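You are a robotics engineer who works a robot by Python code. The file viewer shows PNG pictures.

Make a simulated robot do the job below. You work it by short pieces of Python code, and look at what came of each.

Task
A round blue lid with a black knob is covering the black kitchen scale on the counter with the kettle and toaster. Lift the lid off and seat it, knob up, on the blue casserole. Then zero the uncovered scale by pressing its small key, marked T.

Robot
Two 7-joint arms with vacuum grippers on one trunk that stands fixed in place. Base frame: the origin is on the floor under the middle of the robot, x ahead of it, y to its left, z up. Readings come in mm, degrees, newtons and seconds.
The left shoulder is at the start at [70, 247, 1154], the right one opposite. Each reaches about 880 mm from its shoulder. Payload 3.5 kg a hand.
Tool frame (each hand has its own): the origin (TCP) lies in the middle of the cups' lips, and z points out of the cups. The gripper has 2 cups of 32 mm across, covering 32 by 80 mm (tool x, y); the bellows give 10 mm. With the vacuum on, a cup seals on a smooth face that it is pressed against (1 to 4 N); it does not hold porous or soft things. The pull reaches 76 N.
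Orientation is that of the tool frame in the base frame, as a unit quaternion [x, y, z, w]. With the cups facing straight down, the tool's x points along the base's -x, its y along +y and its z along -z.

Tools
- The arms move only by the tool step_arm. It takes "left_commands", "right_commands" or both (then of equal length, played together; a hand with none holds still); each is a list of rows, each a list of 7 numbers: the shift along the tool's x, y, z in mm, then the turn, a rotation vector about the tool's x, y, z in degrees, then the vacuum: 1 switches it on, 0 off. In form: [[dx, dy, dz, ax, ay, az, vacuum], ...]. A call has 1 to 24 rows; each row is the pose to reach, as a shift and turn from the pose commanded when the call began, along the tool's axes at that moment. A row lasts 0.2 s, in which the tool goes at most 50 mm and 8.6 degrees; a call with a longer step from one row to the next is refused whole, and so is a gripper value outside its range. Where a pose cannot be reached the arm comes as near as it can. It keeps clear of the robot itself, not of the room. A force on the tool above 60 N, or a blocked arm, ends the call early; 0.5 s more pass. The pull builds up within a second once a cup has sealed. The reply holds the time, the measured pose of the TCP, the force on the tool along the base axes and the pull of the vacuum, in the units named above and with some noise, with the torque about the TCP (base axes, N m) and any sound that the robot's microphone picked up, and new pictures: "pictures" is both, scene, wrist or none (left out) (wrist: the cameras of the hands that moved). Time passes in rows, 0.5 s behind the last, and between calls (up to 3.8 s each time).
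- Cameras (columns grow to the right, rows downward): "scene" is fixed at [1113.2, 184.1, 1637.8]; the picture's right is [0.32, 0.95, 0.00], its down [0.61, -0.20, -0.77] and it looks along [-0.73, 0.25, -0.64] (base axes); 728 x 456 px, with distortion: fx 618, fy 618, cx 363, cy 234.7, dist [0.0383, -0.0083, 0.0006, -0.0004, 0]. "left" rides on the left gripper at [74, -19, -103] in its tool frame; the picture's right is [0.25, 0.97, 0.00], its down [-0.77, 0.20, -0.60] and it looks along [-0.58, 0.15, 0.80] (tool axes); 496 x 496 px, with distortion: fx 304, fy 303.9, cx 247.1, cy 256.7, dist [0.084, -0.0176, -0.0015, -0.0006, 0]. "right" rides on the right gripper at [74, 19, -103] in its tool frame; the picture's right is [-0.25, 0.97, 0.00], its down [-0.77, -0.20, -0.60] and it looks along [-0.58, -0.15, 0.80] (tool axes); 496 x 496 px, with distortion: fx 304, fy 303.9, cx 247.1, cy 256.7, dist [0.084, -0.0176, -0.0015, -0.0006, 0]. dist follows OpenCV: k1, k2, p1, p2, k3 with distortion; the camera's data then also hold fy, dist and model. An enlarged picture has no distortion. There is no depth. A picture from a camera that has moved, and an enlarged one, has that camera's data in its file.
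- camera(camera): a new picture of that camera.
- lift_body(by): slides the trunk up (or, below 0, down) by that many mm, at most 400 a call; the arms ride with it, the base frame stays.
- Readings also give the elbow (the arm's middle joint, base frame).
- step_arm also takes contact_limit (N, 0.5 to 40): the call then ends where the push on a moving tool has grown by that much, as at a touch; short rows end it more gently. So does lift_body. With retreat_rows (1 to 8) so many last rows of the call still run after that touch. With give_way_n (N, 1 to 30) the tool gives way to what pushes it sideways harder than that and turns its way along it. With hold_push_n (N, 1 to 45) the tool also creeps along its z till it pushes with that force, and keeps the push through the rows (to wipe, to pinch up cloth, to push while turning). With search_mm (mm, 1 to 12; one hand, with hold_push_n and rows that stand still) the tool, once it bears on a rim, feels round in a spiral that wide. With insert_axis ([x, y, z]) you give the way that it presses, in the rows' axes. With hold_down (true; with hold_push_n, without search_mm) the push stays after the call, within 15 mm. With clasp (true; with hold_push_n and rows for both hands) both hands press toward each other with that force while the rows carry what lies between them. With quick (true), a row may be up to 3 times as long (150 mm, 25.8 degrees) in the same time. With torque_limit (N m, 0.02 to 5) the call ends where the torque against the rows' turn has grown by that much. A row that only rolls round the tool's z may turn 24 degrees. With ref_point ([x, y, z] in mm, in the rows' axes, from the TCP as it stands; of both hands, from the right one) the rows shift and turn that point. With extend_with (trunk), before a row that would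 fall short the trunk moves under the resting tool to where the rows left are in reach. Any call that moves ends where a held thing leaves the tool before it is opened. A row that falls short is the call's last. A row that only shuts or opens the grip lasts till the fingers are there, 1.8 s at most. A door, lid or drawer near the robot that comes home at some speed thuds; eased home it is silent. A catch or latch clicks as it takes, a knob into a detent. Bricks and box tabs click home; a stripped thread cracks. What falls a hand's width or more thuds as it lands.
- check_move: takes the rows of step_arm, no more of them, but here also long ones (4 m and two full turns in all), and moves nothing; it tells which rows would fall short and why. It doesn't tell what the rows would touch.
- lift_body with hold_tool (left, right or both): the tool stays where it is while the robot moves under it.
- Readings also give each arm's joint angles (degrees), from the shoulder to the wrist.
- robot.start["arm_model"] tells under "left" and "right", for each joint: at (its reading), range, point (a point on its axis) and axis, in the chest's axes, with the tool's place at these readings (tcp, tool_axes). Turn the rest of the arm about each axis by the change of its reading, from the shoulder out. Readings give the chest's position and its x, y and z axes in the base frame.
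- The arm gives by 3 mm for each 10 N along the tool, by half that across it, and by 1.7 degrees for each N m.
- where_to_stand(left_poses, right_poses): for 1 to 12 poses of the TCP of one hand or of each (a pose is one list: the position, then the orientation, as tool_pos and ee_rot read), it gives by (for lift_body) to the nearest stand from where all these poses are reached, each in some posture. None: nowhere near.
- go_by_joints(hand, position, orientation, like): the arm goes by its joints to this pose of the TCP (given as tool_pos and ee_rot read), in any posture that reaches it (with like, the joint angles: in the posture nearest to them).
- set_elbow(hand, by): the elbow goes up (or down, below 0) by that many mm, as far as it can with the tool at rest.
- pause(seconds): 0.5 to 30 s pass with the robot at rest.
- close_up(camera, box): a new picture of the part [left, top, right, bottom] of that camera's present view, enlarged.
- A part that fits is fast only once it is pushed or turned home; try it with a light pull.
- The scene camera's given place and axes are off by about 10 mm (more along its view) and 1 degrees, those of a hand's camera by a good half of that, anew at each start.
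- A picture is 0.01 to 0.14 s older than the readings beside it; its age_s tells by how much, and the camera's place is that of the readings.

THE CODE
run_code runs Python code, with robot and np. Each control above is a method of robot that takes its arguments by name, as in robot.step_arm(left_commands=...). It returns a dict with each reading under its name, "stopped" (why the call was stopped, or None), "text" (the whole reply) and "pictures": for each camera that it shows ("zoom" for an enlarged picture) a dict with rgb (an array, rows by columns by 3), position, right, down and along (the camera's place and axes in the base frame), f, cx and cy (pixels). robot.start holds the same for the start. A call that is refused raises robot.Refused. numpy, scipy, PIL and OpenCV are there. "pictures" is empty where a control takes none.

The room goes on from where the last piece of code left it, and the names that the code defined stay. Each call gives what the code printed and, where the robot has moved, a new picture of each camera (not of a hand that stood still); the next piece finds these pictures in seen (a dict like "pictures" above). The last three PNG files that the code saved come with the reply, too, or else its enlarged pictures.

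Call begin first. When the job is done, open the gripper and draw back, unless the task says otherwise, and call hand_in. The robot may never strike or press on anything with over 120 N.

Request:
begin()

```text
The code runs in /workdir/runs/start0.
time_s: 0.0
left_tool_pos: [450.2, 475.6, 1264.3]
left_ee_rot: [0.0, 1.0, 0.0, -0.001]
left_ft_force: [0.3, -0.4, -0.3]
left_wrist_torque: [-0.04, 0.01, -0.02]
left_pull: 0.0
left_joint angles: [160.7, 2.9, -49.8, 84.0, -55.9, -74.5, 6.3]
left_elbow: [205.9, 288.0, 1482.4]
right_tool_pos: [452.8, 73.9, 1255.4]
right_ee_rot: [0.0, 1.0, 0.0, 0.001]
right_ft_force: [-0.9, -0.1, -0.3]
right_wrist_torque: [0.0, -0.03, 0.02]
right_pull: 0.1
right_joint angles: [156.1, -15.7, 52.8, 69.0, 60.4, -78.5, -6.1]
right_elbow: [223.1, -126.0, 1456.5]
trunk travel left (down, up): [-650.0, 190.0]
chest position: [0.3, -0.6, 1153.4]
chest axes: [[1.0, 0.0, -0.0001], [0.0, 1.0, -0.0002], [0.0001, 0.0002, 1.0]]
at 0 s; pictures: scene, right, left
```

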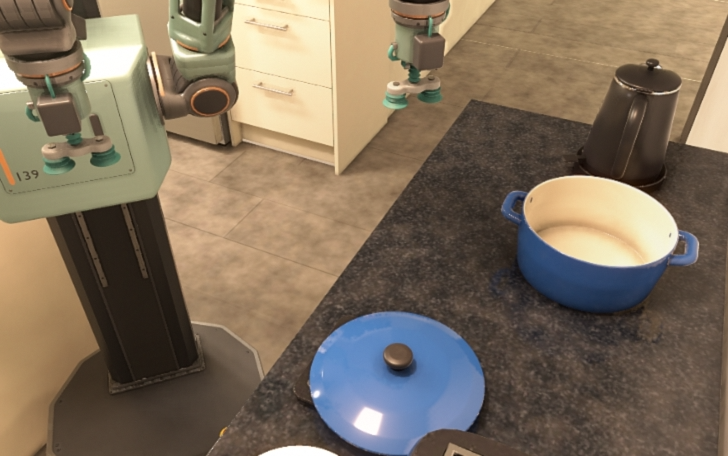

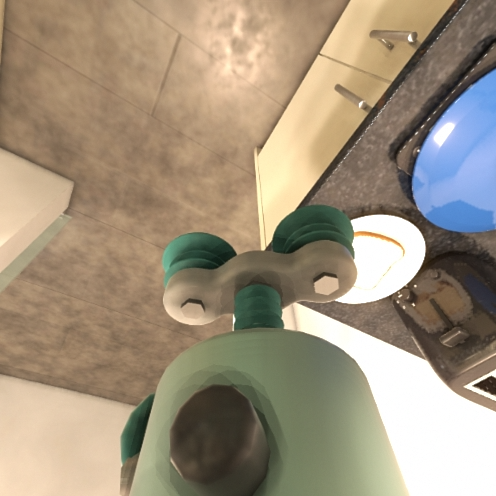

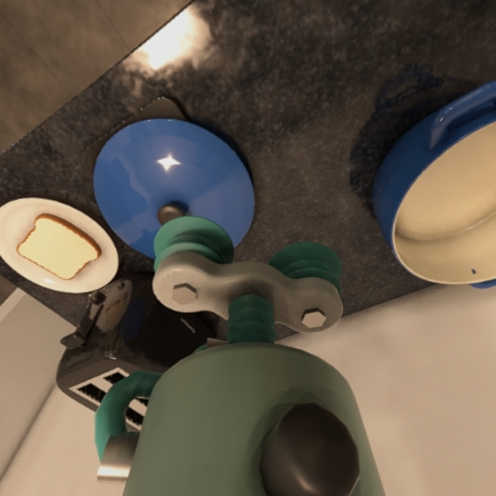

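```python
import json
print(robot.start.keys())
for k,v in robot.start['pictures'].items():
    print(k,{a:(b if a!='rgb' else b.shape) for a,b in v.items()})
print(robot.start['arm_model'])
print(robot.start['text'])
z=robot.close_up(camera='scene',box=[270,290,510,456])
z2=robot.close_up(camera='scene',box=[480,150,728,330])
z3=robot.close_up(camera='left',box=[70,80,280,290])
```

```text
dict_keys(['stopped', 'text', 'time_s', 'left_tool_pos', 'left_ee_rot', 'left_ft_force', 'left_wrist_torque', 'left_pull', 'left_joint angles', 'left_elbow', 'right_tool_pos', 'right_ee_rot', 'right_ft_force', 'right_wrist_torque', 'right_pull', 'right_joint angles', 'right_elbow', 'trunk travel left (down, up)', 'chest position', 'chest axes', 'pictures', 'arm_model'])
scene {'position': array([1113.2,  184.1, 1637.8]), 'right': array([0.3193, 0.9477, 0.    ]), 'down': array([ 0.6068, -0.2044, -0.7681]), 'along': array([-0.7279,  0.2452, -0.6403]), 'f': 618.0, 'cx': 363.0, 'cy': 234.7, 'fy': 618.0, 'dist': array([ 0.0383, -0.0083,  0.0006, -0.0004,  0.    ]), 'model': 'radial', 'age_s': 0.106, 'rgb': (456, 728, 3)}
right {'position': array([ 378.1,   92.5, 1357.4]), 'right': array([ 0.2537,  0.9673, -0.0011]), 'down': array([ 0.7718, -0.2017,  0.603 ]), 'along': array([ 0.583 , -0.1539, -0.7977]), 'f': 304.0, 'cx': 247.1, 'cy': 256.7, 'fy': 303.9, 'dist': array([ 0.084 , -0.0176, -0.0015, -0.0006,  0.    ]), 'model': 'radial', 'age_s': 0.126, 'rgb': (496, 496, 3)}
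left {'position': array([ 376.8,  456.8, 1366.5]), 'right': array([-2.535e-01,  9.673e-01,  7.000e-04]), 'down': array([0.7703, 0.2014, 0.605 ]), 'along': array([ 0.5851,  0.1539, -0.7963]), 'f': 304.0, 'cx': 247.1, 'cy': 256.7, 'fy': 303.9, 'dist': array([ 0.084 , -0.0176, -0.0015, -0.0006,  0.    ]), 'model': 'radial', 'age_s': 0.105, 'rgb': (496, 496, 3)}
{'left': {'at': [160.74, 2.92, -49.76, 83.99, -55.86, -74.53, 6.28], 'range': [[-66.0, 170.0], [-23.0, 147.0], [-147.0, 147.0], [2.0, 144.0], [-84.0, 84.0], [-115.0, 115.0], [-172.0, 172.0]], 'point': [[69.9, 174.0, 0.1], [69.9, 246.5, 0.1], [105.2, 251.9, 101.2], [206.0, 288.3, 329.2], [375.1, 482.9, 320.9], [449.6, 474.8, 300.2], [449.6, 474.8, 245.2]], 'axis': [[0.0, -1.0, -0.0002], [-0.9441, -0.0001, 0.3297], [-0.3293, -0.0507, -0.9429], [-0.7315, 0.6451, 0.2208], [0.265, -0.0293, 0.9638], [-0.1093, -0.994, -0.0002], [-0.0001, -0.0002, 1.0]], 'slides': [False, False, False, False, False, False, False], 'tcp': [449.6, 474.8, 110.2], 'tool_axes': [[-1.0, 0.0, -0.0001], [0.0, 1.0, 0.0002], [0.0001, 0.0002, -1.0]]}, 'right': {'at': [156.07, -15.72, 52.82, 69.03, 60.44, -78.53, -6.13], 'range': [[-66.0, 170.0], [-23.0, 147.0], [-147.0, 147.0], [2.0, 144.0], [-84.0, 84.0], [-115.0, 115.0], [-172.0, 172.0]], 'point': [[69.9, -174.4, 0.1], [69.9, -246.9, 0.0], [111.7, -217.9, 94.3], [223.8, -126.3, 300.6], [376.8, 81.2, 306.0], [452.5, 73.1, 290.5], [452.5, 73.1, 235.5]], 'axis': [[0.0, -1.0, -0.0002], [0.9141, 0.0001, -0.4055], [0.3903, 0.2708, 0.8799], [-0.7947, 0.5816, 0.1735], [-0.1981, 0.0216, -0.9799], [-0.1069, -0.9943, -0.0003], [-0.0004, 0.0004, -1.0]], 'slides': [False, False, False, False, False, False, False], 'tcp': [452.4, 73.1, 100.5], 'tool_axes': [[-1.0, 0.0001, 0.0004], [0.0001, 1.0, 0.0004], [-0.0004,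 0.0004, -1.0]]}}
time_s: 0.0
left_tool_pos: [450.2, 475.6, 1264.3]
left_ee_rot: [0.0, 1.0, 0.0, -0.001]
left_ft_force: [0.3, -0.4, -0.3]
left_wrist_torque: [-0.04, 0.01, -0.02]
left_pull: 0.0
left_joint angles: [160.7, 2.9, -49.8, 84.0, -55.9, -74.5, 6.3]
left_elbow: [205.9, 288.0, 1482.4]
right_tool_pos: [452.8, 73.9, 1255.4]
right_ee_rot: [0.0, 1.0, 0.0, 0.001]
right_ft_force: [-0.9, -0.1, -0.3]
right_wrist_torque: [0.0, -0.03, 0.02]
right_pull: 0.1
right_joint angles: [156.1, -15.7, 52.8, 69.0, 60.4, -78.5, -6.1]
right_elbow: [223.1, -126.0, 1456.5]
trunk travel left (down, up): [-650.0, 190.0]
chest position: [0.3, -0.6, 1153.4]
chest axes: [[1.0, 0.0, -0.0001], [0.0, 1.0, -0.0002], [0.0001, 0.0002, 1.0]]
at 0 s; pictures: 002_zoom.png, 003_zoom.png, 004_zoom.png
```

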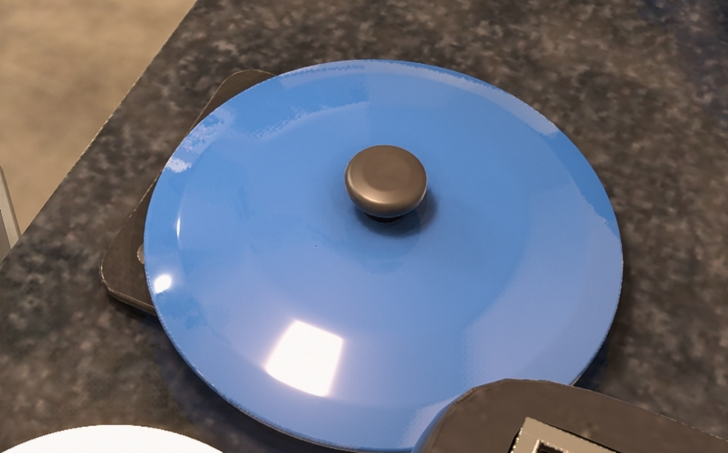

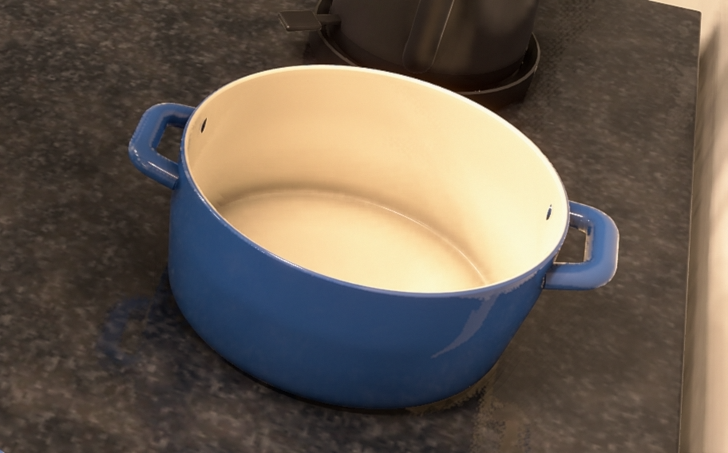

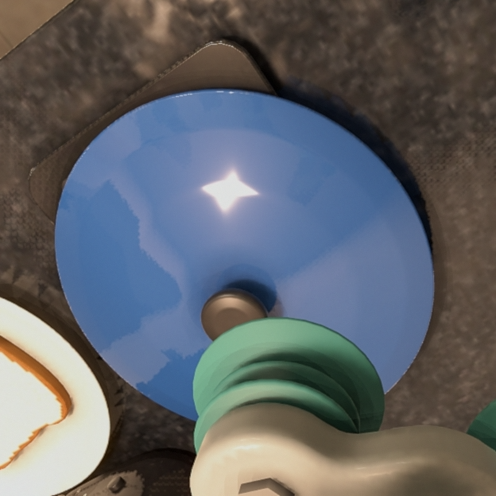

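```python
import cv2
from PIL import Image, ImageDraw
from scipy.spatial.transform import Rotation as Rot
from scipy.optimize import least_squares
def K(p): return np.array([[p['f'],0,p['cx']],[0,p.get('fy',p['f']),p['cy']],[0,0,1.]])
def D(p):
    d=p.get('dist',None)
    return np.zeros(5) if d is None else np.array(d,float)
def Rc(p): return np.array([p['right'],p['down'],p['along']],float)
def ray(p,uv):
    n=cv2.undistortPoints(np.array(uv,float).reshape(-1,1,2),K(p),D(p)).reshape(-1,2)
    d=np.c_[n,np.ones(len(n))]@Rc(p)
    d/=np.linalg.norm(d,axis=1)[:,None]
    return d if np.ndim(uv)>1 else d[0]
def proj(p,X):
    X=np.array(X,float); c=(X.reshape(-1,3)-p['position'])@Rc(p).T
    uv=cv2.projectPoints(c,np.zeros(3),np.zeros(3),K(p),D(p))[0].reshape(-1,2)
    return uv if X.ndim>1 else uv[0]
def onz(p,uv,z):
    d=ray(p,uv); o=np.array(p['position'])
    t=(z-o[2])/d[...,2]
    return o+d*(t[...,None] if d.ndim>1 else t)
def tri(obs):
    A=np.zeros((3,3));b=np.zeros(3)
    for p,uv in obs:
        d=ray(p,uv);M=np.eye(3)-np.outer(d,d);A+=M;b+=M@p['position']
    X=np.linalg.solve(A,b)
    return X,[float(np.linalg.norm(np.cross(X-p['position'],ray(p,uv)))) for p,uv in obs]
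np.set_printoptions(precision=1,suppress=True)
S0=robot.start['pictures']
zs=z['pictures']['zoom'];zc=z2['pictures']['zoom'];zl=z3['pictures']['zoom']
print({a:b for a,b in zs.items() if a!='rgb'})
print('knob',tri([(zs,(386,171)),(zl,(230,315))]))
print('scale corner',tri([(zs,(243,70)),(zl,(222,41))]))
print('scale corner2',tri([(zs,(100,268)),(zl,(29,177))]))
print('rivet',tri([(zc,(549,213)),(S0['left'],(473,271))]))
for zz in (850,900,950):
    print(zz,onz(S0['scene'],[(471,99),(728,152),(208,455),(330,290)],zz))
```

```text
{'position': array([1113.2,  184.1, 1637.8]), 'right': array([0.3, 0.9, 0. ]), 'down': array([ 0.6, -0.2, -0.8]), 'along': array([-0.7,  0.2, -0.6]), 'f': 1699.1, 'cx': 289.8, 'cy': -151.8, 'age_s': 0.106}
knob (array([615.8, 403.1, 979.6]), [1.3211363699321894, 1.3211363699322731])
scale corner (array([480. , 372.1, 923.3]), [2.62014294171552, 2.6201429417155797])
scale corner2 (array([585.7, 264.1, 921.5]), [3.7755928873348985, 3.775592887334956])
rivet (array([ 575. ,  849.8, 1026.9]), [9.590653302464972, 9.590653302464892])
850 [[-230.6  943.8  850. ]
 [ 203.5 1391.6  850. ]
 [ 601.2  129.7  850. ]
 [ 345.7  380.1  850. ]]
900 [[-145.3  895.6  900. ]
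 [ 261.3 1314.9  900. ]
 [ 633.7  133.2  900. ]
 [ 394.5  367.6  900. ]]
950 [[ -60.   847.4  950. ]
 [ 319.  1238.3  950. ]
 [ 666.2  136.6  950. ]
 [ 443.2  355.2  950. ]]
at 0 s; pictures: none, as the robot has not moved
```

```python
def fitcircle(obs,x0,tilt=False):
    def res(x):
        r=[]
        n=np.array([x[4],x[5],1.]) if tilt else np.array([0,0,1.])
        n=n/np.linalg.norm(n)
        for p,uv in obs:
            d=ray(p,np.array(uv,float));o=np.array(p['position'])
            t=((x[:3]-o)@n)/(d@n)
            P=o+d*t[:,None]
            r+=list(np.linalg.norm(P-x[:3],axis=1)-x[3])
        return np.array(r)
    s=least_squares(res,np.array(list(x0)+([0,0] if tilt else []),float),loss='soft_l1')
    return s.x,np.sqrt(np.mean(s.fun**2))
lid_s=[(145,243),(160,177),(200,120),(275,75),(360,59),(450,70),(530,105),(590,167),(622,255),(612,320),(580,378),(400,450),(300,438),(220,397),(165,330)]
lid_l=[(55,235),(70,172),(120,116),(200,90),(280,96),(350,133),(410,195),(434,270),(425,340),(395,385),(150,400),(100,355),(66,295)]
print(fitcircle([(zs,lid_s),(zl,lid_l)],[616,403,940,120]))
cas_s=[(181,150),(200,103),(250,74),(320,64),(400,73),(480,105),(540,150),(570,210),(555,255),(510,284),(440,296),(360,288),(280,262),(215,217)]
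cas_l=[(392,236),(398,205),(420,174),(460,143),(495,125),(402,263),(430,280),(470,284)]
print(fitcircle([(zc,cas_s),(S0['left'],cas_l)],[480,780,1020,120]))
```

```text
(array([618.5, 402.1, 932.9, 121.2]), np.float64(3.3190655589927722))
(array([ 488.1,  796.8, 1017.8,  118.8]), np.float64(4.802103353200856))
at 0 s; pictures: none, as the robot has not moved
```

```python
last={}
def upd(r):
    last.update({k:v for k,v in r.items() if k not in('pictures',)})
    return r
upd(robot.start)
vac={'left':0,'right':0}
def pose(h): return np.array(last[h+'_tool_pos'],float),Rot.from_quat(last[h+'_ee_rot'])
DOWN=Rot.from_quat([0,1,0,0])
def down(yaw=0): return Rot.from_euler('z',yaw,degrees=True)*DOWN
def rows_to(h,P,R=None,step=35,astep=6,hold=0):
    p,r=pose(h)
    if R is None: R=r
    d=r.inv().apply(np.array(P,float)-p); a=np.degrees((r.inv()*R).as_rotvec())
    n=int(max(1,np.ceil(np.linalg.norm(d)/step),np.ceil(np.linalg.norm(a)/astep)))
    return [list(d*(i/n))+list(a*(i/n))+[vac[h]] for i in list(range(1,n+1))+[n]*hold]
def show(r,h):
    print('stopped',r['stopped'],'pos',r[h+'_tool_pos'],'q',r[h+'_ee_rot'],'F',r[h+'_ft_force'],'T',r[h+'_wrist_torque'],'pull',r[h+'_pull'])
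    for l in r['text'].split('\n'):
        if 'sound' in l.lower() or 'short' in l.lower() or 'hear' in l.lower(): print('  !!',l)
def move(h,P,R=None,step=35,astep=6,hold=0,pictures='none',quiet=False,**kw):
    if R is None: R=pose(h)[1]
    for it in range(8):
        rows=rows_to(h,P,R,step,astep,hold)
        fin=len(rows)<=24
        r=upd(robot.step_arm(**{h+'_commands':rows[:24]},pictures=pictures if fin else 'none',**kw))
        if fin or r['stopped']: break
    if not quiet or r['stopped']: show(r,h)
    return r
views=[]
def snap(h,tag):
    r=robot.camera(camera=h); p=r['pictures'][h]
    p['tag']=tag;p['hand']=h
    if h!='scene': p['tcp'],p['R']=pose(h)
    views.append(p); return p
print(robot.where_to_stand(left_poses=[[616,403,980,0,1,0,0],[488,797,1070,0,1,0,0],[488,797,1250,0,1,0,0],[530,330,925,0,1,0,0]])['text'])
r=move('left',[590,410,1230],down(0))
print(r['text'])
v1=snap('left','lidtop1')
```

```text
by: None
stopped None pos [588.0, 409.7, 1229.6] q [0.0, 1.0, 0.0, -0.001] F [1.2, 0.3, 0.7] T [-0.02, -0.04, -0.02] pull 0.2
time_s: 1.6
left_tool_pos: [588.0, 409.7, 1229.6]
left_ee_rot: [0.0, 1.0, 0.0, -0.001]
left_ft_force: [1.2, 0.3, 0.7]
left_wrist_torque: [-0.02, -0.04, -0.02]
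left_pull: 0.2
left_joint angles: [146.9, 9.3, -25.7, 63.0, -44.7, -80.7, 17.9]
left_elbow: [289.4, 319.0, 1434.4]
right_tool_pos: [451.5, 74.2, 1254.7]
right_ee_rot: [0.0, 1.0, 0.0, 0.001]
right_ft_force: [-0.7, -0.9, -0.2]
right_wrist_torque: [-0.01, 0.01, 0.01]
right_pull: 0.1
right_joint angles: [156.0, -15.8, 52.8, 69.0, 60.4, -78.6, -6.1]
right_elbow: [223.1, -126.0, 1456.5]
left joints allow a turn about the tool's z of: [230.0, -260.0]
trunk travel left (down, up): [-650.0, 190.0]
chest position: [-0.5, 0.2, 1153.8]
chest axes: [[1.0, 0.0001, 0.0006], [-0.0001, 1.0, -0.0002], [-0.0006, 0.0002, 1.0]]
at 2 s; pictures: scene, left
```

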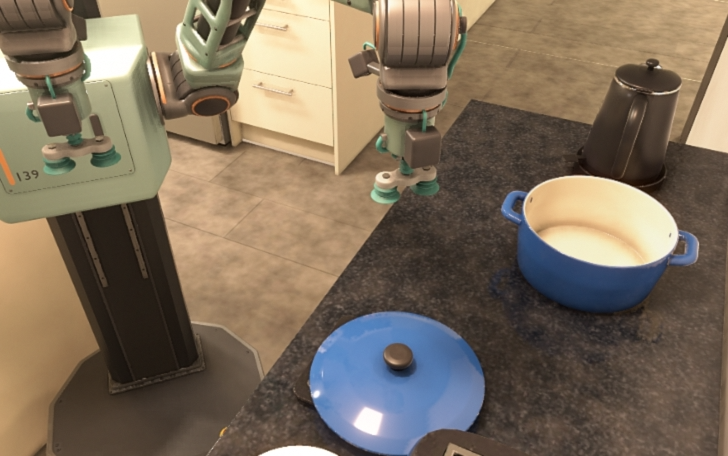

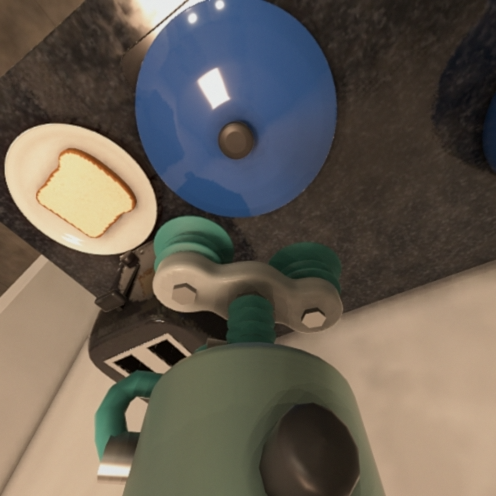

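```python
for P in ([616,403,980],[488,797,1070],[488,797,1150],[488,797,1250],[530,330,925],[560,440,960]):
    print(P,robot.where_to_stand(left_poses=[P+[0,1,0,0]])['text'])
    print('   ',robot.check_move(left_commands=rows_to('left',P,down(0),step=100))['text'])
zz=robot.close_up(camera='left',box=[120,0,360,240])
```

```text
[616, 403, 980] by: 0.0
    every row is in reach
[488, 797, 1070] by: None
    left hand would fall short: row 5 (row 5: the arm is stretched; short by 11.0 mm and 0.0 degrees; the last pose is in reach with the trunk moved by 50.0 mm; with extend_with the robot looks for a place from which the rows are in reach)
[488, 797, 1150] by: None
    left hand would fall short: row 5 (row 5: the arm is stretched; short by 40.0 mm and 0.0 degrees; the last pose is in reach with the trunk moved by 150.0 mm; with extend_with the robot looks for a place from which the rows are in reach)
[488, 797, 1250] by: None
    left hand would fall short: row 4, 5 (row 4: the arm is stretched; short by 19.0 mm and 0.0 degrees; no clear posture reaches the last pose from here; with extend_with the robot looks for a place from which the rows are in reach)
[530, 330, 925] by: 0.0
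    every row is in reach
[560, 440, 960] by: 0.0
    every row is in reach
at 2 s; pictures: scene, 021_zoom.png
```

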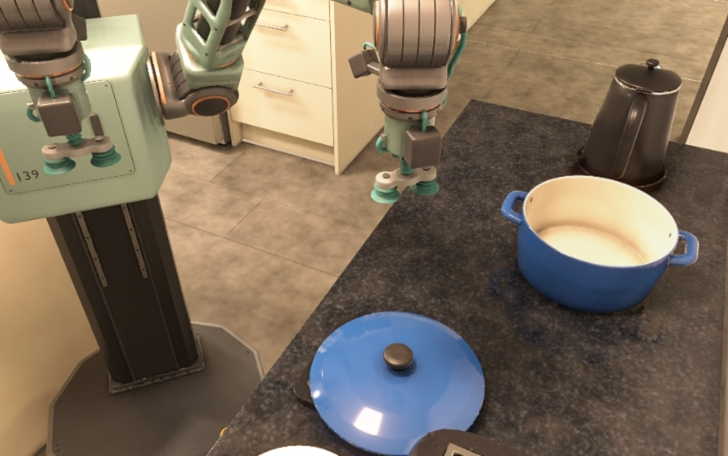

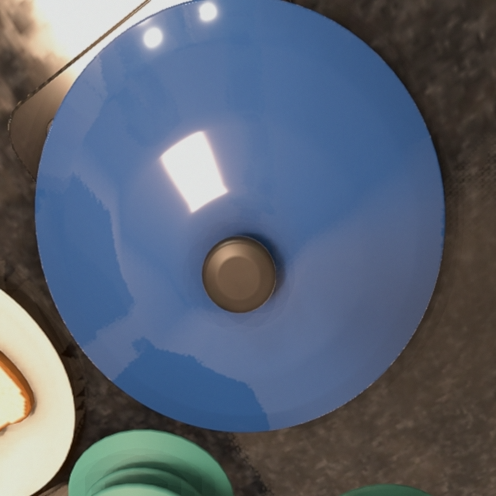

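```python
def ori(yaw,pitch,roll=0): return Rot.from_euler('z',yaw,degrees=True)*Rot.from_euler('y',-pitch,degrees=True)*DOWN*Rot.from_euler('z',roll,degrees=True)
print(onz(S0['right'],[(72,182),(66,215),(0,152)],900))
Rv=ori(45,65)
print(Rv.as_matrix())
rows=rows_to('right',[440,230,1020],Rv)
print(len(rows),robot.check_move(right_commands=rows)['text'])
```

```text
[[ 503.3 -221.9  900. ]
 [ 552.  -265.8  900. ]
 [ 440.3 -291.8  900. ]]
[[-0.3 -0.7  0.6]
 [-0.3  0.7  0.6]
 [-0.9  0.  -0.4]]
13 every row is in reach
at 2 s; pictures: scene
```

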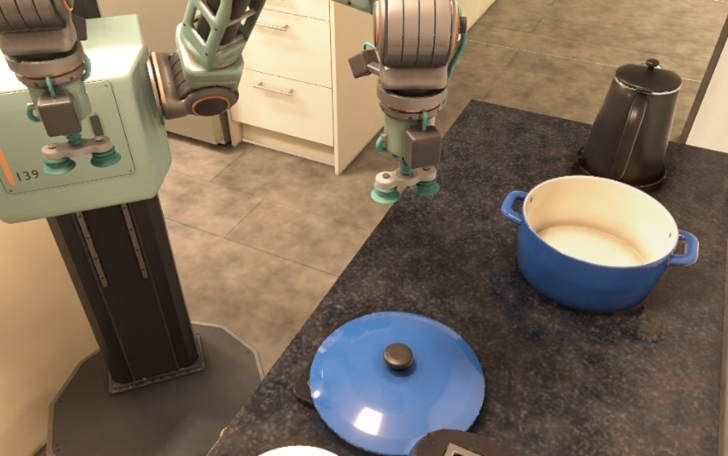

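```python
r=move('right',[440,180,1150],ori(30,40)); print(r['right_elbow'])
vr0=snap('right','r0')
r=move('right',[440,230,1020],Rv); print(r['right_elbow'],r['right_joint angles'])
vr1=snap('right','side1')
```

```text
stopped None pos [440.1, 179.4, 1149.1] q [-0.244, 0.908, 0.09, 0.329] F [0.4, -0.2, -0.5] T [0.04, -0.04, 0.01] pull 0.1
[251.3, -148.6, 1446.8]
stopped None pos [440.1, 230.4, 1020.7] q [-0.321, 0.779, 0.203, 0.498] F [0.7, 0.2, 0.2] T [-0.03, 0.02, -0.02] pull 0.0
[351.4, -115.9, 1330.5] [124.3, -17.2, 65.5, 111.1, 38.2, 45.7, -8.5]
at 6 s; pictures: scene, right
```

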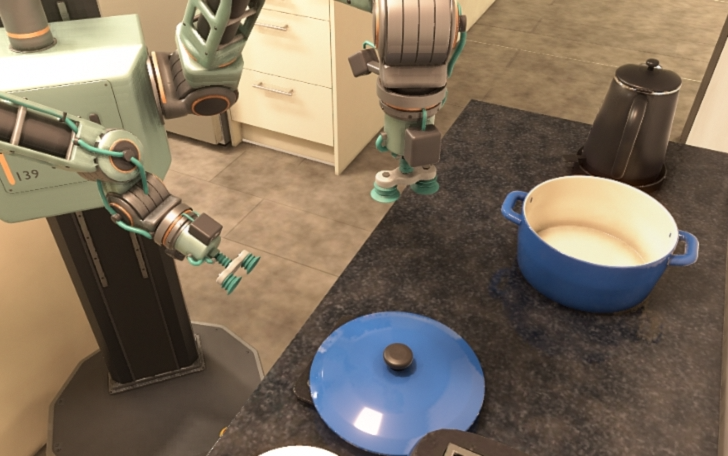

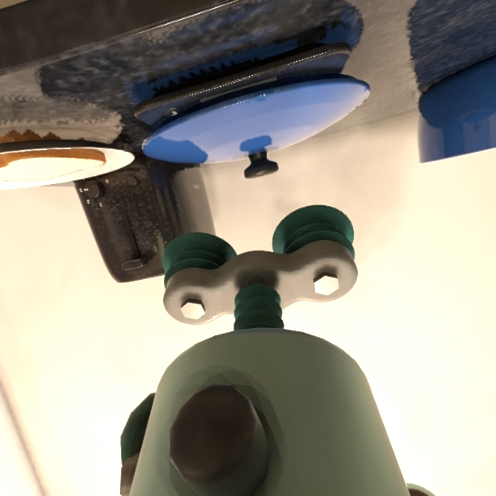

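```python
def zoom(h,box,tag=''):
    p=robot.close_up(camera=h,box=box)['pictures']['zoom']; p['tag']=tag;p['hand']=h
    if h!='scene': p['tcp'],p['R']=pose(h)
    views.append(p); return p
def upright(p,target,f,size,name=None,up=(0,0,1)):
    # re-render a picture for a level virtual camera aimed at target
    o=np.array(p['position']);a=np.array(target,float)-o;a/=np.linalg.norm(a)
    rt=np.cross(a,up);rt/=np.linalg.norm(rt);dn=np.cross(a,rt)
    w,h=size
    q={'position':o,'right':rt,'down':dn,'along':a,'f':f,'cx':w/2,'cy':h/2}
    u,v=np.meshgrid(np.arange(w),np.arange(h))
    d=((u-w/2)/f)[...,None]*rt+((v-h/2)/f)[...,None]*dn+a
    uv=proj(p,o+d.reshape(-1,3)*300).reshape(h,w,2).astype(np.float32)
    q['rgb']=cv2.remap(np.ascontiguousarray(p['rgb']),uv[...,0],uv[...,1],cv2.INTER_CUBIC)
    if name: Image.fromarray(q['rgb']).save(name)
    return q
r=move('right',[440,230,975],Rv)
vr2=snap('right','side2')
c=proj(vr2,[617,402,950]);print(c,vr2['position'])
zr2=zoom('right',[int(c[0]-130),int(c[1]-130),int(c[0]+130),int(c[1]+130)],'side2')
u2=upright(zr2,[617,402,950],1400,(1100,420),'side.png')
zr3=zoom('right',[int(c[0]-42),int(c[1]-30),int(c[0]+42),int(c[1]+54)],'side2k')
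u3=upright(zr3,[617,402,965],3000,(700,500),'side_k.png')
```

```text
stopped None pos [440.4, 229.4, 974.0] q [-0.325, 0.779, 0.208, 0.494] F [-0.1, -0.3, -0.5] T [0.02, 0.0, -0.03] pull 0.0
[260.9 192.2] [337.8 155.  951.3]
at 7 s; pictures: scene, right, side.png, side_k.png
```

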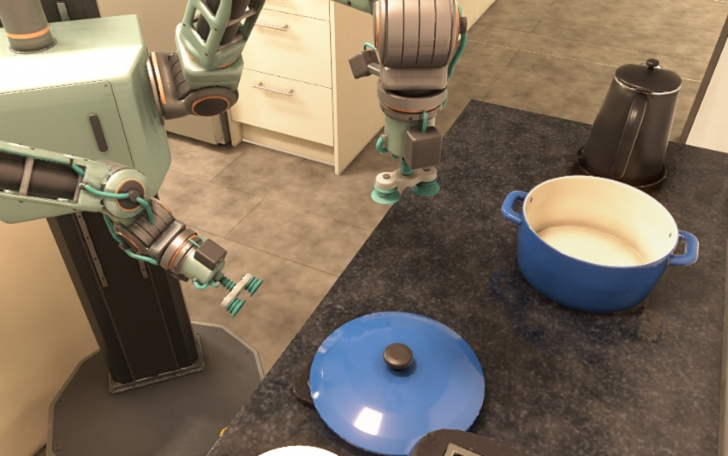

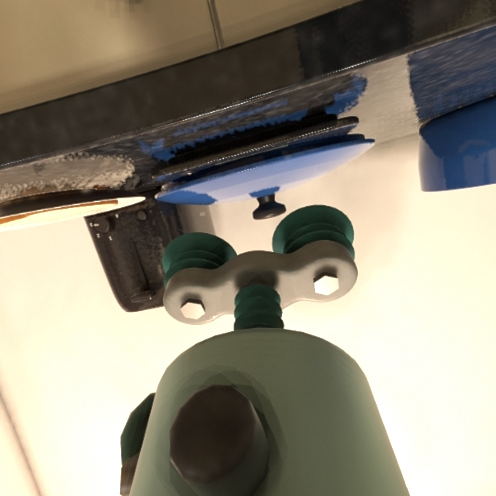

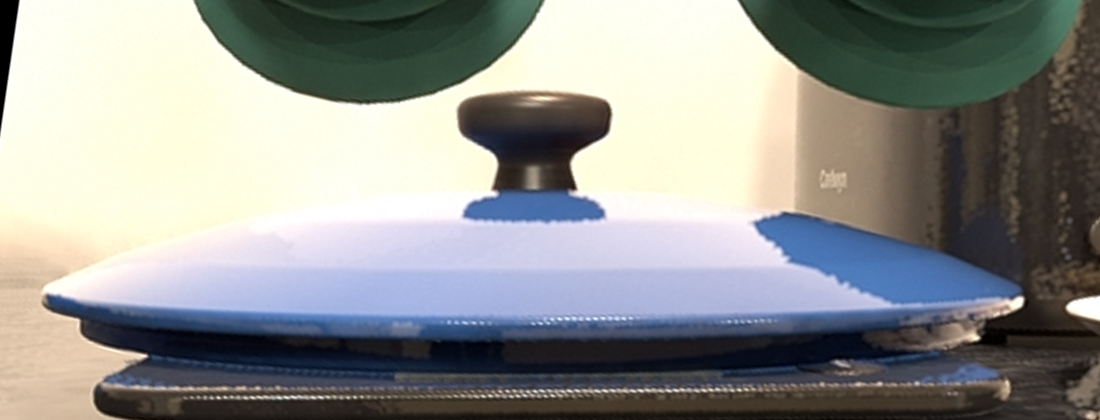

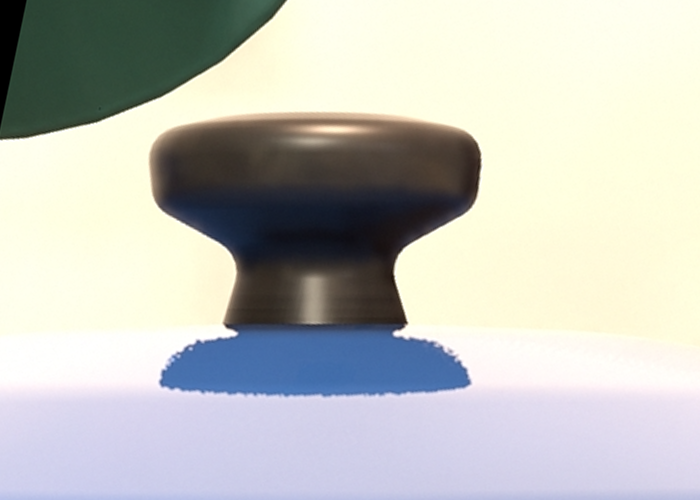

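```python
kn=np.array([617,402,981.])
lv=[]
for yaw,zz_,back in ((0,1150,20),(-70,1160,20),(70,1160,20),(140,1170,20)):
    off=Rot.from_euler('z',yaw,degrees=True).apply([-back,0,0])
    P=np.array([kn[0]+off[0],kn[1]+off[1],zz_])
    r=move('left',P,down(yaw),astep=8,hold=2)
    lv.append(snap('left','lid%d'%yaw))
    print(r['left_joint angles'])
Image.fromarray(np.vstack([np.hstack([lv[0]['rgb'],lv[1]['rgb']]),np.hstack([lv[2]['rgb'],lv[3]['rgb']])])).save('m.png')
```

```text
stopped None pos [598.1, 402.1, 1150.3] q [0.0, 1.0, 0.0, -0.001] F [0.0, 0.4, 0.4] T [0.01, 0.01, 0.0] pull 0.0
[141.5, 4.1, -32.1, 71.6, -45.0, -66.4, 14.3]
stopped None pos [611.2, 421.3, 1160.0] q [0.573, 0.82, 0.001, 0.003] F [-0.2, -0.6, 0.9] T [-0.01, -0.03, 0.02] pull 0.1
[134.6, 8.6, -38.2, 55.8, -70.5, -67.4, -34.6]
stopped None pos [610.2, 382.8, 1160.5] q [-0.572, 0.82, 0.002, -0.002] F [-0.6, 0.7, 0.1] T [0.01, -0.02, 0.01] pull 0.0
[145.3, 7.0, -15.2, 73.5, -8.9, -71.4, 61.8]
stopped None pos [631.2, 389.7, 1170.1] q [0.939, -0.344, 0.002, 0.0] F [0.7, -0.1, 0.6] T [-0.04, 0.0, -0.01] pull 0.0
[141.5, 10.3, -3.6, 64.4, 22.8, -75.0, 108.4]
at 18 s; pictures: scene, left, m.png
```

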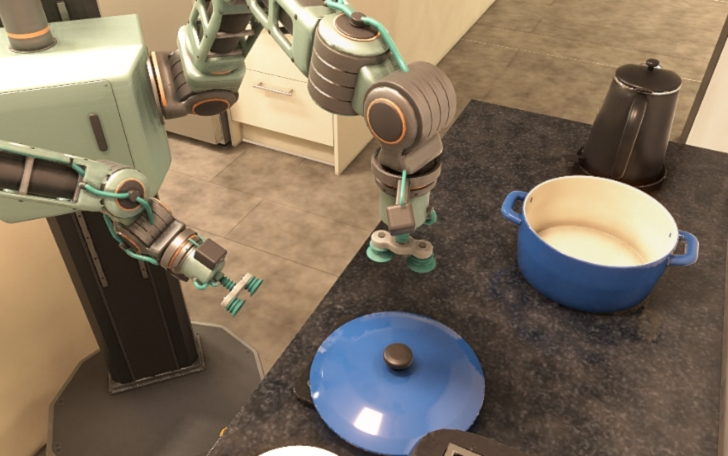

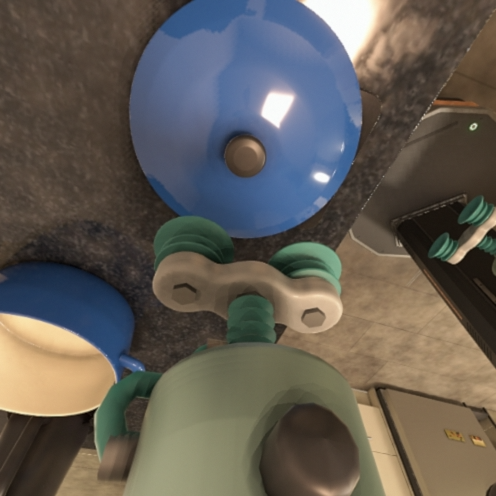

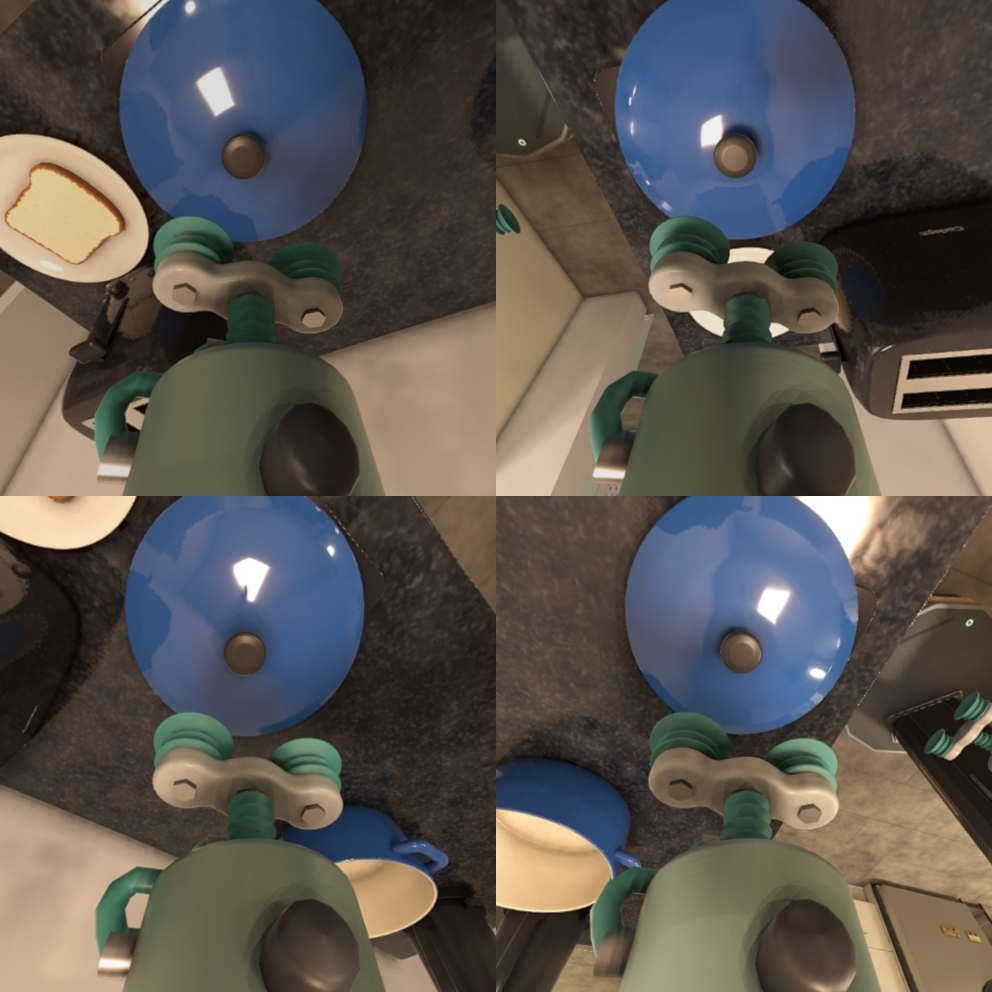

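```python
cam_t=np.array([74,-19,-103.])
p0=S0['left']; R0=Rot.from_quat(robot.start['left_ee_rot'])
dir_t=R0.inv().apply(ray(p0,(247,118)))
print(dir_t*100, 'kettle',onz(S0['scene'],[(622,172)],910))
cas=np.array([488,797,1016.])
cand=[]
for yaw,tilt in ((110,22),(53,15),(0,25)):
    ax=Rot.from_euler('z',53,degrees=True).apply([0,-1,0])
    R=Rot.from_rotvec(np.radians(tilt)*ax)*down(yaw)
    C=cas-R.apply(dir_t)*380
    P=C-R.apply(cam_t)
    cand.append((P,R))
    print(P,robot.check_move(left_commands=rows_to('left',P,R,step=100,astep=20))['text'])
```

```text
[-22.1   5.8  97.4] kettle [[ 264.7 1038.4  910. ]]
[ 434.1  709.  1262.4] every row is in reach
[ 443.   732.4 1271.3] every row is in reach
[ 410.7  704.5 1254.4] every row is in reach
at 18 s; pictures: scene
```

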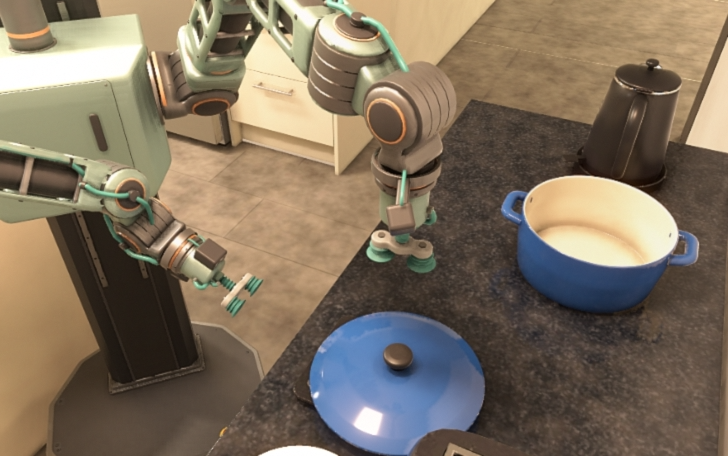

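```python
cv_=[]
for P,R in cand:
    r=move('left',P,R,astep=7,hold=2)
    cv_.append(snap('left','cas'))
    print(r['left_joint angles'],r['left_elbow'],r['chest position'])
Image.fromarray(np.hstack([v['rgb'] for v in cv_])).save('m.png')
```

```text
stopped None pos [431.1, 708.0, 1261.6] q [0.806, -0.56, 0.005, -0.192] F [1.1, 0.8, -0.1] T [0.04, 0.03, 0.01] pull 0.1
[164.0, 19.7, -47.7, 74.4, 3.6, -58.4, 56.1] [177.4, 387.7, 1462.4] [-0.8, -0.3, 1153.0]
stopped None pos [443.7, 732.1, 1270.5] q [-0.443, 0.887, 0.058, 0.118] F [-0.8, -0.6, -0.3] T [-0.02, 0.02, 0.02] pull 0.0
[156.0, 26.8, -52.9, 55.0, -19.5, -73.9, 15.7] [212.2, 429.8, 1427.0] [-0.6, -0.3, 1153.0]
stopped None pos [411.0, 704.3, 1256.2] q [0.002, 0.977, 0.171, 0.13] F [-0.6, -0.1, -0.4] T [-0.01, 0.0, 0.02] pull 0.0
[153.4, 12.6, -75.1, 77.7, -45.4, -46.6, -26.1] [230.7, 354.2, 1454.2] [0.0, -0.1, 1152.8]
at 26 s; pictures: scene, left, m.png
```

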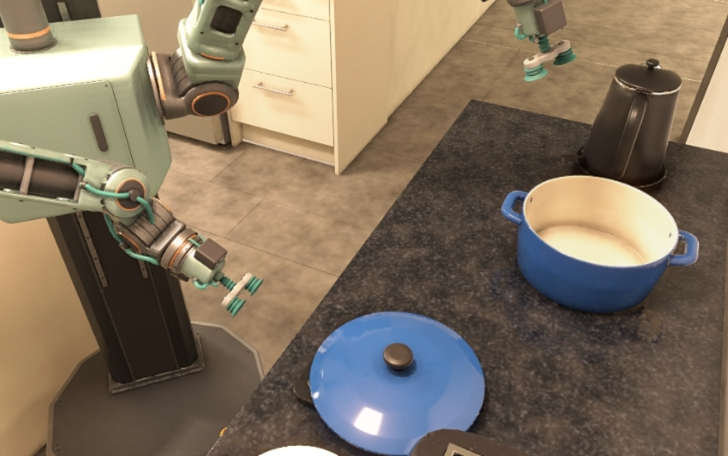

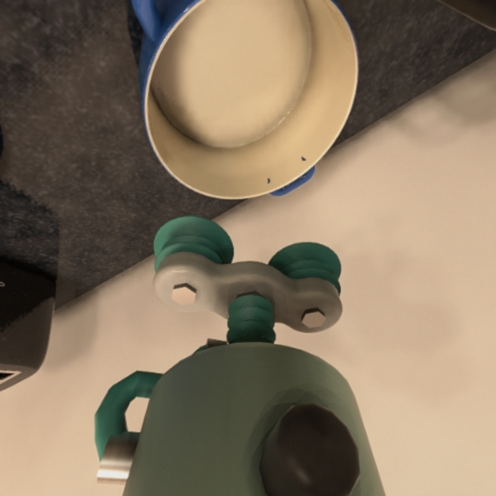

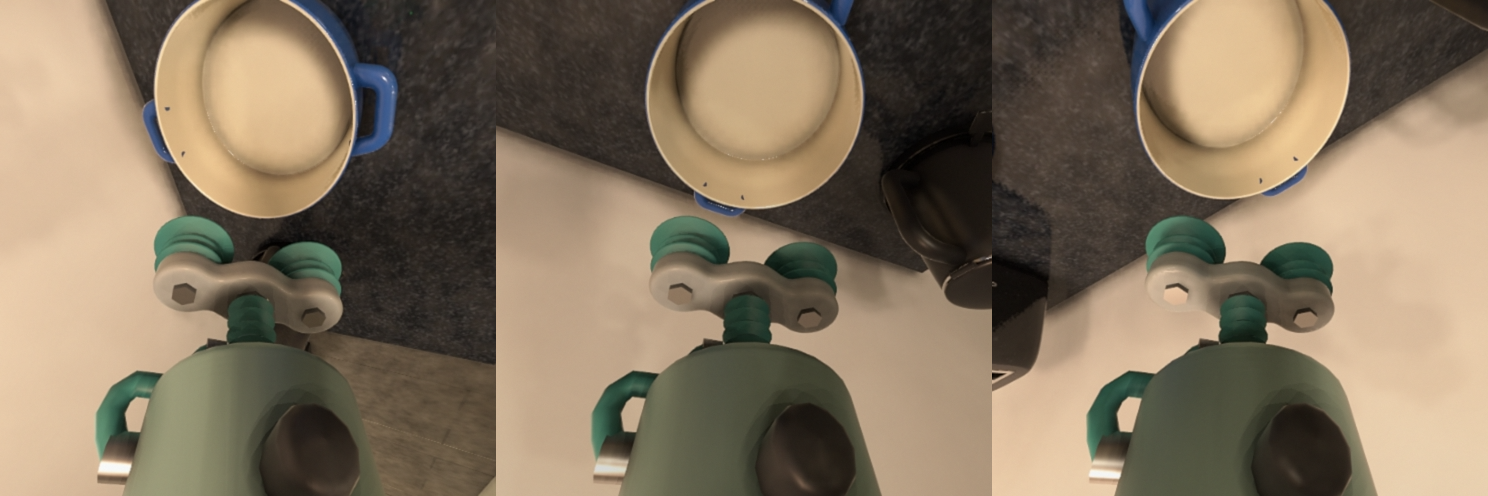

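```python
from scipy.ndimage import map_coordinates, gaussian_filter, gaussian_filter1d
def circ(c,r,n=90):
    a=np.linspace(0,2*np.pi,n,endpoint=False)
    return np.array(c)+r*np.c_[np.cos(a),np.sin(a),0*a]
def chan(p,kind):
    im=p['rgb'].astype(float)
    if kind=='blue': return (im[...,2]-im[...,0])
    if kind=='notblue': return -(im[...,2]-im[...,0])
    if kind=='red': return im[...,0]
def edges(p,c,r,kind,w=14,n=90,thr=5):
    g=gaussian_filter(chan(p,kind),0.6)
    uv=proj(p,circ(c,r,n)); uv2=proj(p,circ(c,r+1,n))
    t=np.roll(uv,-1,0)-np.roll(uv,1,0); nn=np.c_[t[:,1],-t[:,0]]; nn/=np.linalg.norm(nn,axis=1)[:,None]
    nn*=np.sign(((uv2-uv)*nn).sum(1))[:,None]
    s=np.arange(-w,w+.01,.25);out=[];H,W=g.shape
    im=p['rgb'].astype(int)
    for q,m in zip(uv,nn):
        L=q+s[:,None]*m
        if L.min()<1 or L[:,0].max()>W-2 or L[:,1].max()>H-2: continue
        px=im[L[:,1].astype(int),L[:,0].astype(int)]
        if ((px[:,1]>px[:,0]+12)&(px[:,1]>px[:,2]+5)).sum()>3: continue
        v=map_coordinates(g,[L[:,1],L[:,0]],order=1)
        d=-gaussian_filter1d(v,2,order=1)*4
        i=np.argmax(d)
        if d[i]>thr and 1<i<len(s)-2: out.append(L[i])
    return np.array(out)
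def draw(p,pts,sc=2):
    im=Image.fromarray(p['rgb']).resize((p['rgb'].shape[1]*sc,p['rgb'].shape[0]*sc),Image.BICUBIC);d=ImageDraw.Draw(im)
    for P,col in pts:
        for u,v in P: 
            u=(u+.5)*sc-.5;v=(v+.5)*sc-.5;d.ellipse([u-1,v-1,u+1,v+1],fill=col)
    return np.array(im)
OB=[]
for p in lv+[v1]:
    OB.append((p,'lid',edges(p,[617,402,930],122,'blue',w=10)))
    OB.append((p,'knob',edges(p,[617,402,974],20,'notblue',w=8,n=40)))
for p in cv_:
    OB.append((p,'cas',edges(p,[484,790,1016],120,'red',w=16,thr=14)))
ims=[]
for p in lv[:3]+cv_:
    ims.append(draw(p,[(o[2],'red') for o in OB if o[0] is p])[:520,200:780])
Image.fromarray(np.vstack([np.hstack(ims[:3]),np.hstack(ims[3:])])).save('m.png')
print([len(o[2]) for o in OB])
```

```text
[62, 40, 63, 39, 61, 40, 58, 38, 74, 40, 61, 60, 57]
at 26 s; pictures: m.png
```

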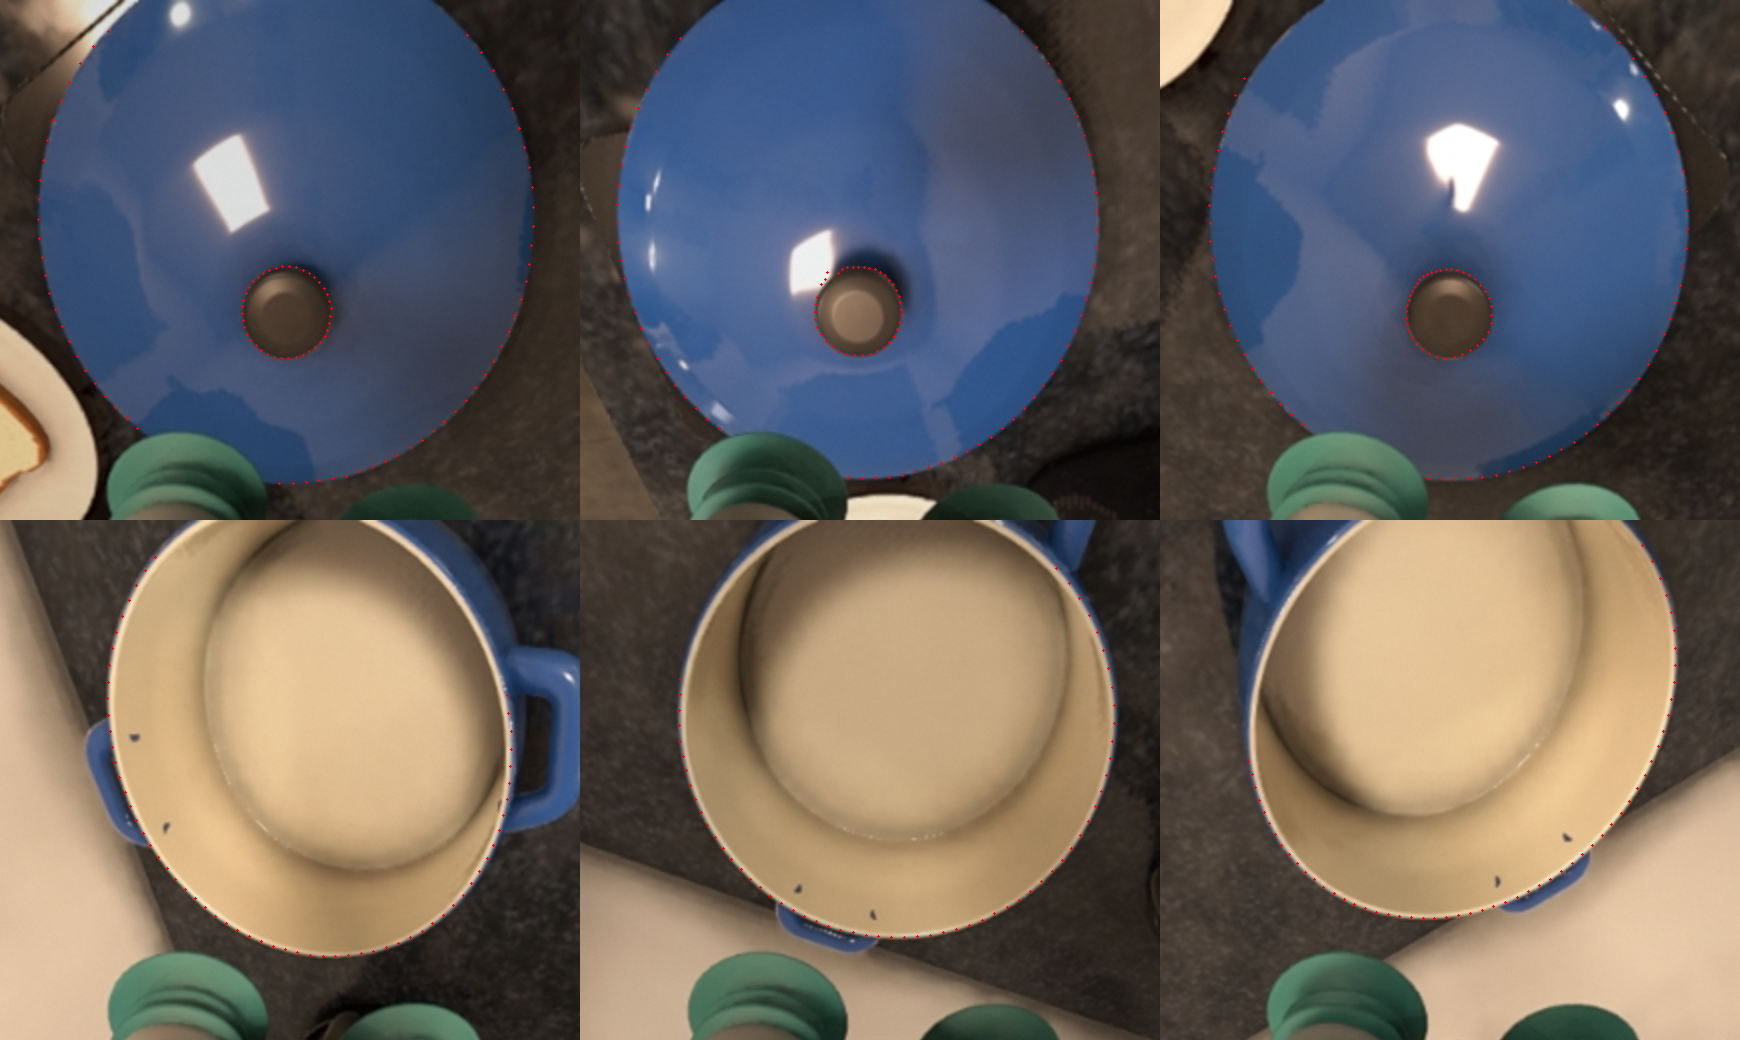

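```python
def corr(p,e):
    # e: shift (camera axes, mm), turn (camera axes, deg)
    M=Rc(p); q=dict(p)
    q['position']=np.array(p['position'])+e[:3]@M
    M2=Rot.from_rotvec(np.radians(e[3:6])).as_matrix().T@M
    q['right'],q['down'],q['along']=M2
    return q
sc=snap('scene','sc')
OBS=list(OB)
OBS.append((sc,'lid',edges(sc,[617,402,932],122,'blue',w=9)))
OBS.append((sc,'knob',edges(sc,[617,402,974],20,'notblue',w=7,n=30)))
OBS.append((sc,'cas',edges(sc,[486,796,1016],120,'red',w=9,thr=14)))
# cups in a tool-frame camera
pc=dict(cv_[0]); Rt=pc['R']
pt=dict(pc); pt['position']=Rt.inv().apply(pc['position']-pc['tcp'])
for k in('right','down','along'): pt[k]=Rt.inv().apply(pc[k])
print(pt['position'],[pt[k]*100 for k in('right','down','along')])
g=gaussian_filter(pc['rgb'][...,1].astype(float)-pc['rgb'][...,0],0.6)
cupe={}
for sy in(-24,24):
    uv=proj(pt,circ([0,sy,0],16,48));c0=uv.mean(0);E=[]
    for q in uv:
        m=(q-c0)/np.linalg.norm(q-c0)
        if m[1]>0.0: continue
        s=np.arange(-14,14,.25);L=q+s[:,None]*m
        v=map_coordinates(g,[L[:,1],L[:,0]],order=1);d=-gaussian_filter1d(v,2,order=1);E.append(L[np.argmax(d)])
    cupe[sy]=np.array(E)
a=draw(pc,[(cupe[-24],'red'),(cupe[24],'red'),(proj(pt,circ([0,-24,0],16,48)),'yellow'),(proj(pt,circ([0,24,0],16,48)),'yellow')],4)[780:1400,560:1450]
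Image.fromarray(a).save('cups.png')
Image.fromarray(draw(sc,[(o[2],'red') for o in OBS if o[0] is sc])[300:,560:]).save('m.png')
def fitall(OBS,usecups=True):
    vs=[]
    for o in OBS:
        if not any(o[0] is v for v in vs): vs.append(o[0])
    def res(x):
        eL,eS=x[0:6],x[6:12]
        C={'lid':(np.r_[x[12:14],x[14]],x[15]),'knob':(np.r_[x[12:14],x[16]],x[17]),'cas':(x[18:21],x[21])}
        r=[]
        for p,k,uv in OBS:
            i=[j for j,v in enumerate(vs) if v is p][0]
            q=corr(p,eS if p['hand']=='scene' else eL+x[23+6*i:29+6*i])
            P=onz(q,uv,C[k][0][2])
            rr=(np.linalg.norm(P-C[k][0],axis=1)-C[k][1])/(1.0 if p['hand']!='scene' else 1.5)
            r+=list(np.sign(rr)*np.sqrt(np.log1p(rr**2)))
        if usecups:
            q=corr(pt,eL)
            for sy in cupe:
                rr=(np.linalg.norm(onz(q,cupe[sy],-0.3)[:,:2]-[0,sy],axis=1)-x[22])/0.6
                r+=list(np.sign(rr)*np.sqrt(np.log1p(rr**2)))
        r.append((x[22]-16)/0.5)
        r+=list(eL/[4,4,4,.5,.5,.5])+list(eS/[8,8,12,1,1,1])
        r+=list((x[23:].reshape(-1,6)/[.5,.5,.5,.1,.1,.1]).ravel())
        return np.array(r)
    x0=np.r_[np.zeros(12),617,402,930,122,974,20,484,790,1016,120,16,np.zeros(6*len(vs))]
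    s=least_squares(res,x0)
    sd=np.sqrt(np.diag(np.linalg.inv(s.jac.T@s.jac)))
    x=s.x
    with np.printoptions(precision=2):
        print('eL',x[:6],'eS',x[6:12],'\nlid',x[12:16],'knob',x[16:18],'cas',x[18:22],'cup',x[22],'rms',np.sqrt(np.mean(s.fun**2)),'\nsd',sd[12:22])
    return x
xa=fitall(OBS,False); xb=fitall(OBS,True)
```

```text
[  74.3  -20.6 -103.9] [array([25.4, 96.7, -0.1]), array([-77.1,  20.2, -60.3]), array([-58.4,  15.4,  79.7])]
eL [-1.19  0.15 -3.68  0.8   0.02  0.09] eS [-6.72 -1.69 -2.85 -0.02  0.52  0.3 ] 
lid [614.16 401.7  929.76 122.39] knob [974.2   20.58] cas [ 483.36  804.94 1012.82  120.35] cup 16.0 rms 0.3657128837640768 
sd [0.38 0.37 3.99 0.61 3.82 0.13 0.97 1.3  3.56 0.36]
eL [ 0.42 -1.13 -2.22  0.79 -0.28  0.33] eS [-7.25 -0.36 -2.44 -0.02  0.57  0.34] 
lid [614.06 401.86 927.35 122.56] knob [971.83  20.61] cas [ 483.6   805.74 1010.61  120.5 ] cup 16.301923604532202 rms 0.36453303036001006 
sd [0.37 0.36 1.68 0.54 1.31 0.11 0.6  0.82 0.97 0.29]
at 26 s; pictures: cups.png, m.png
```

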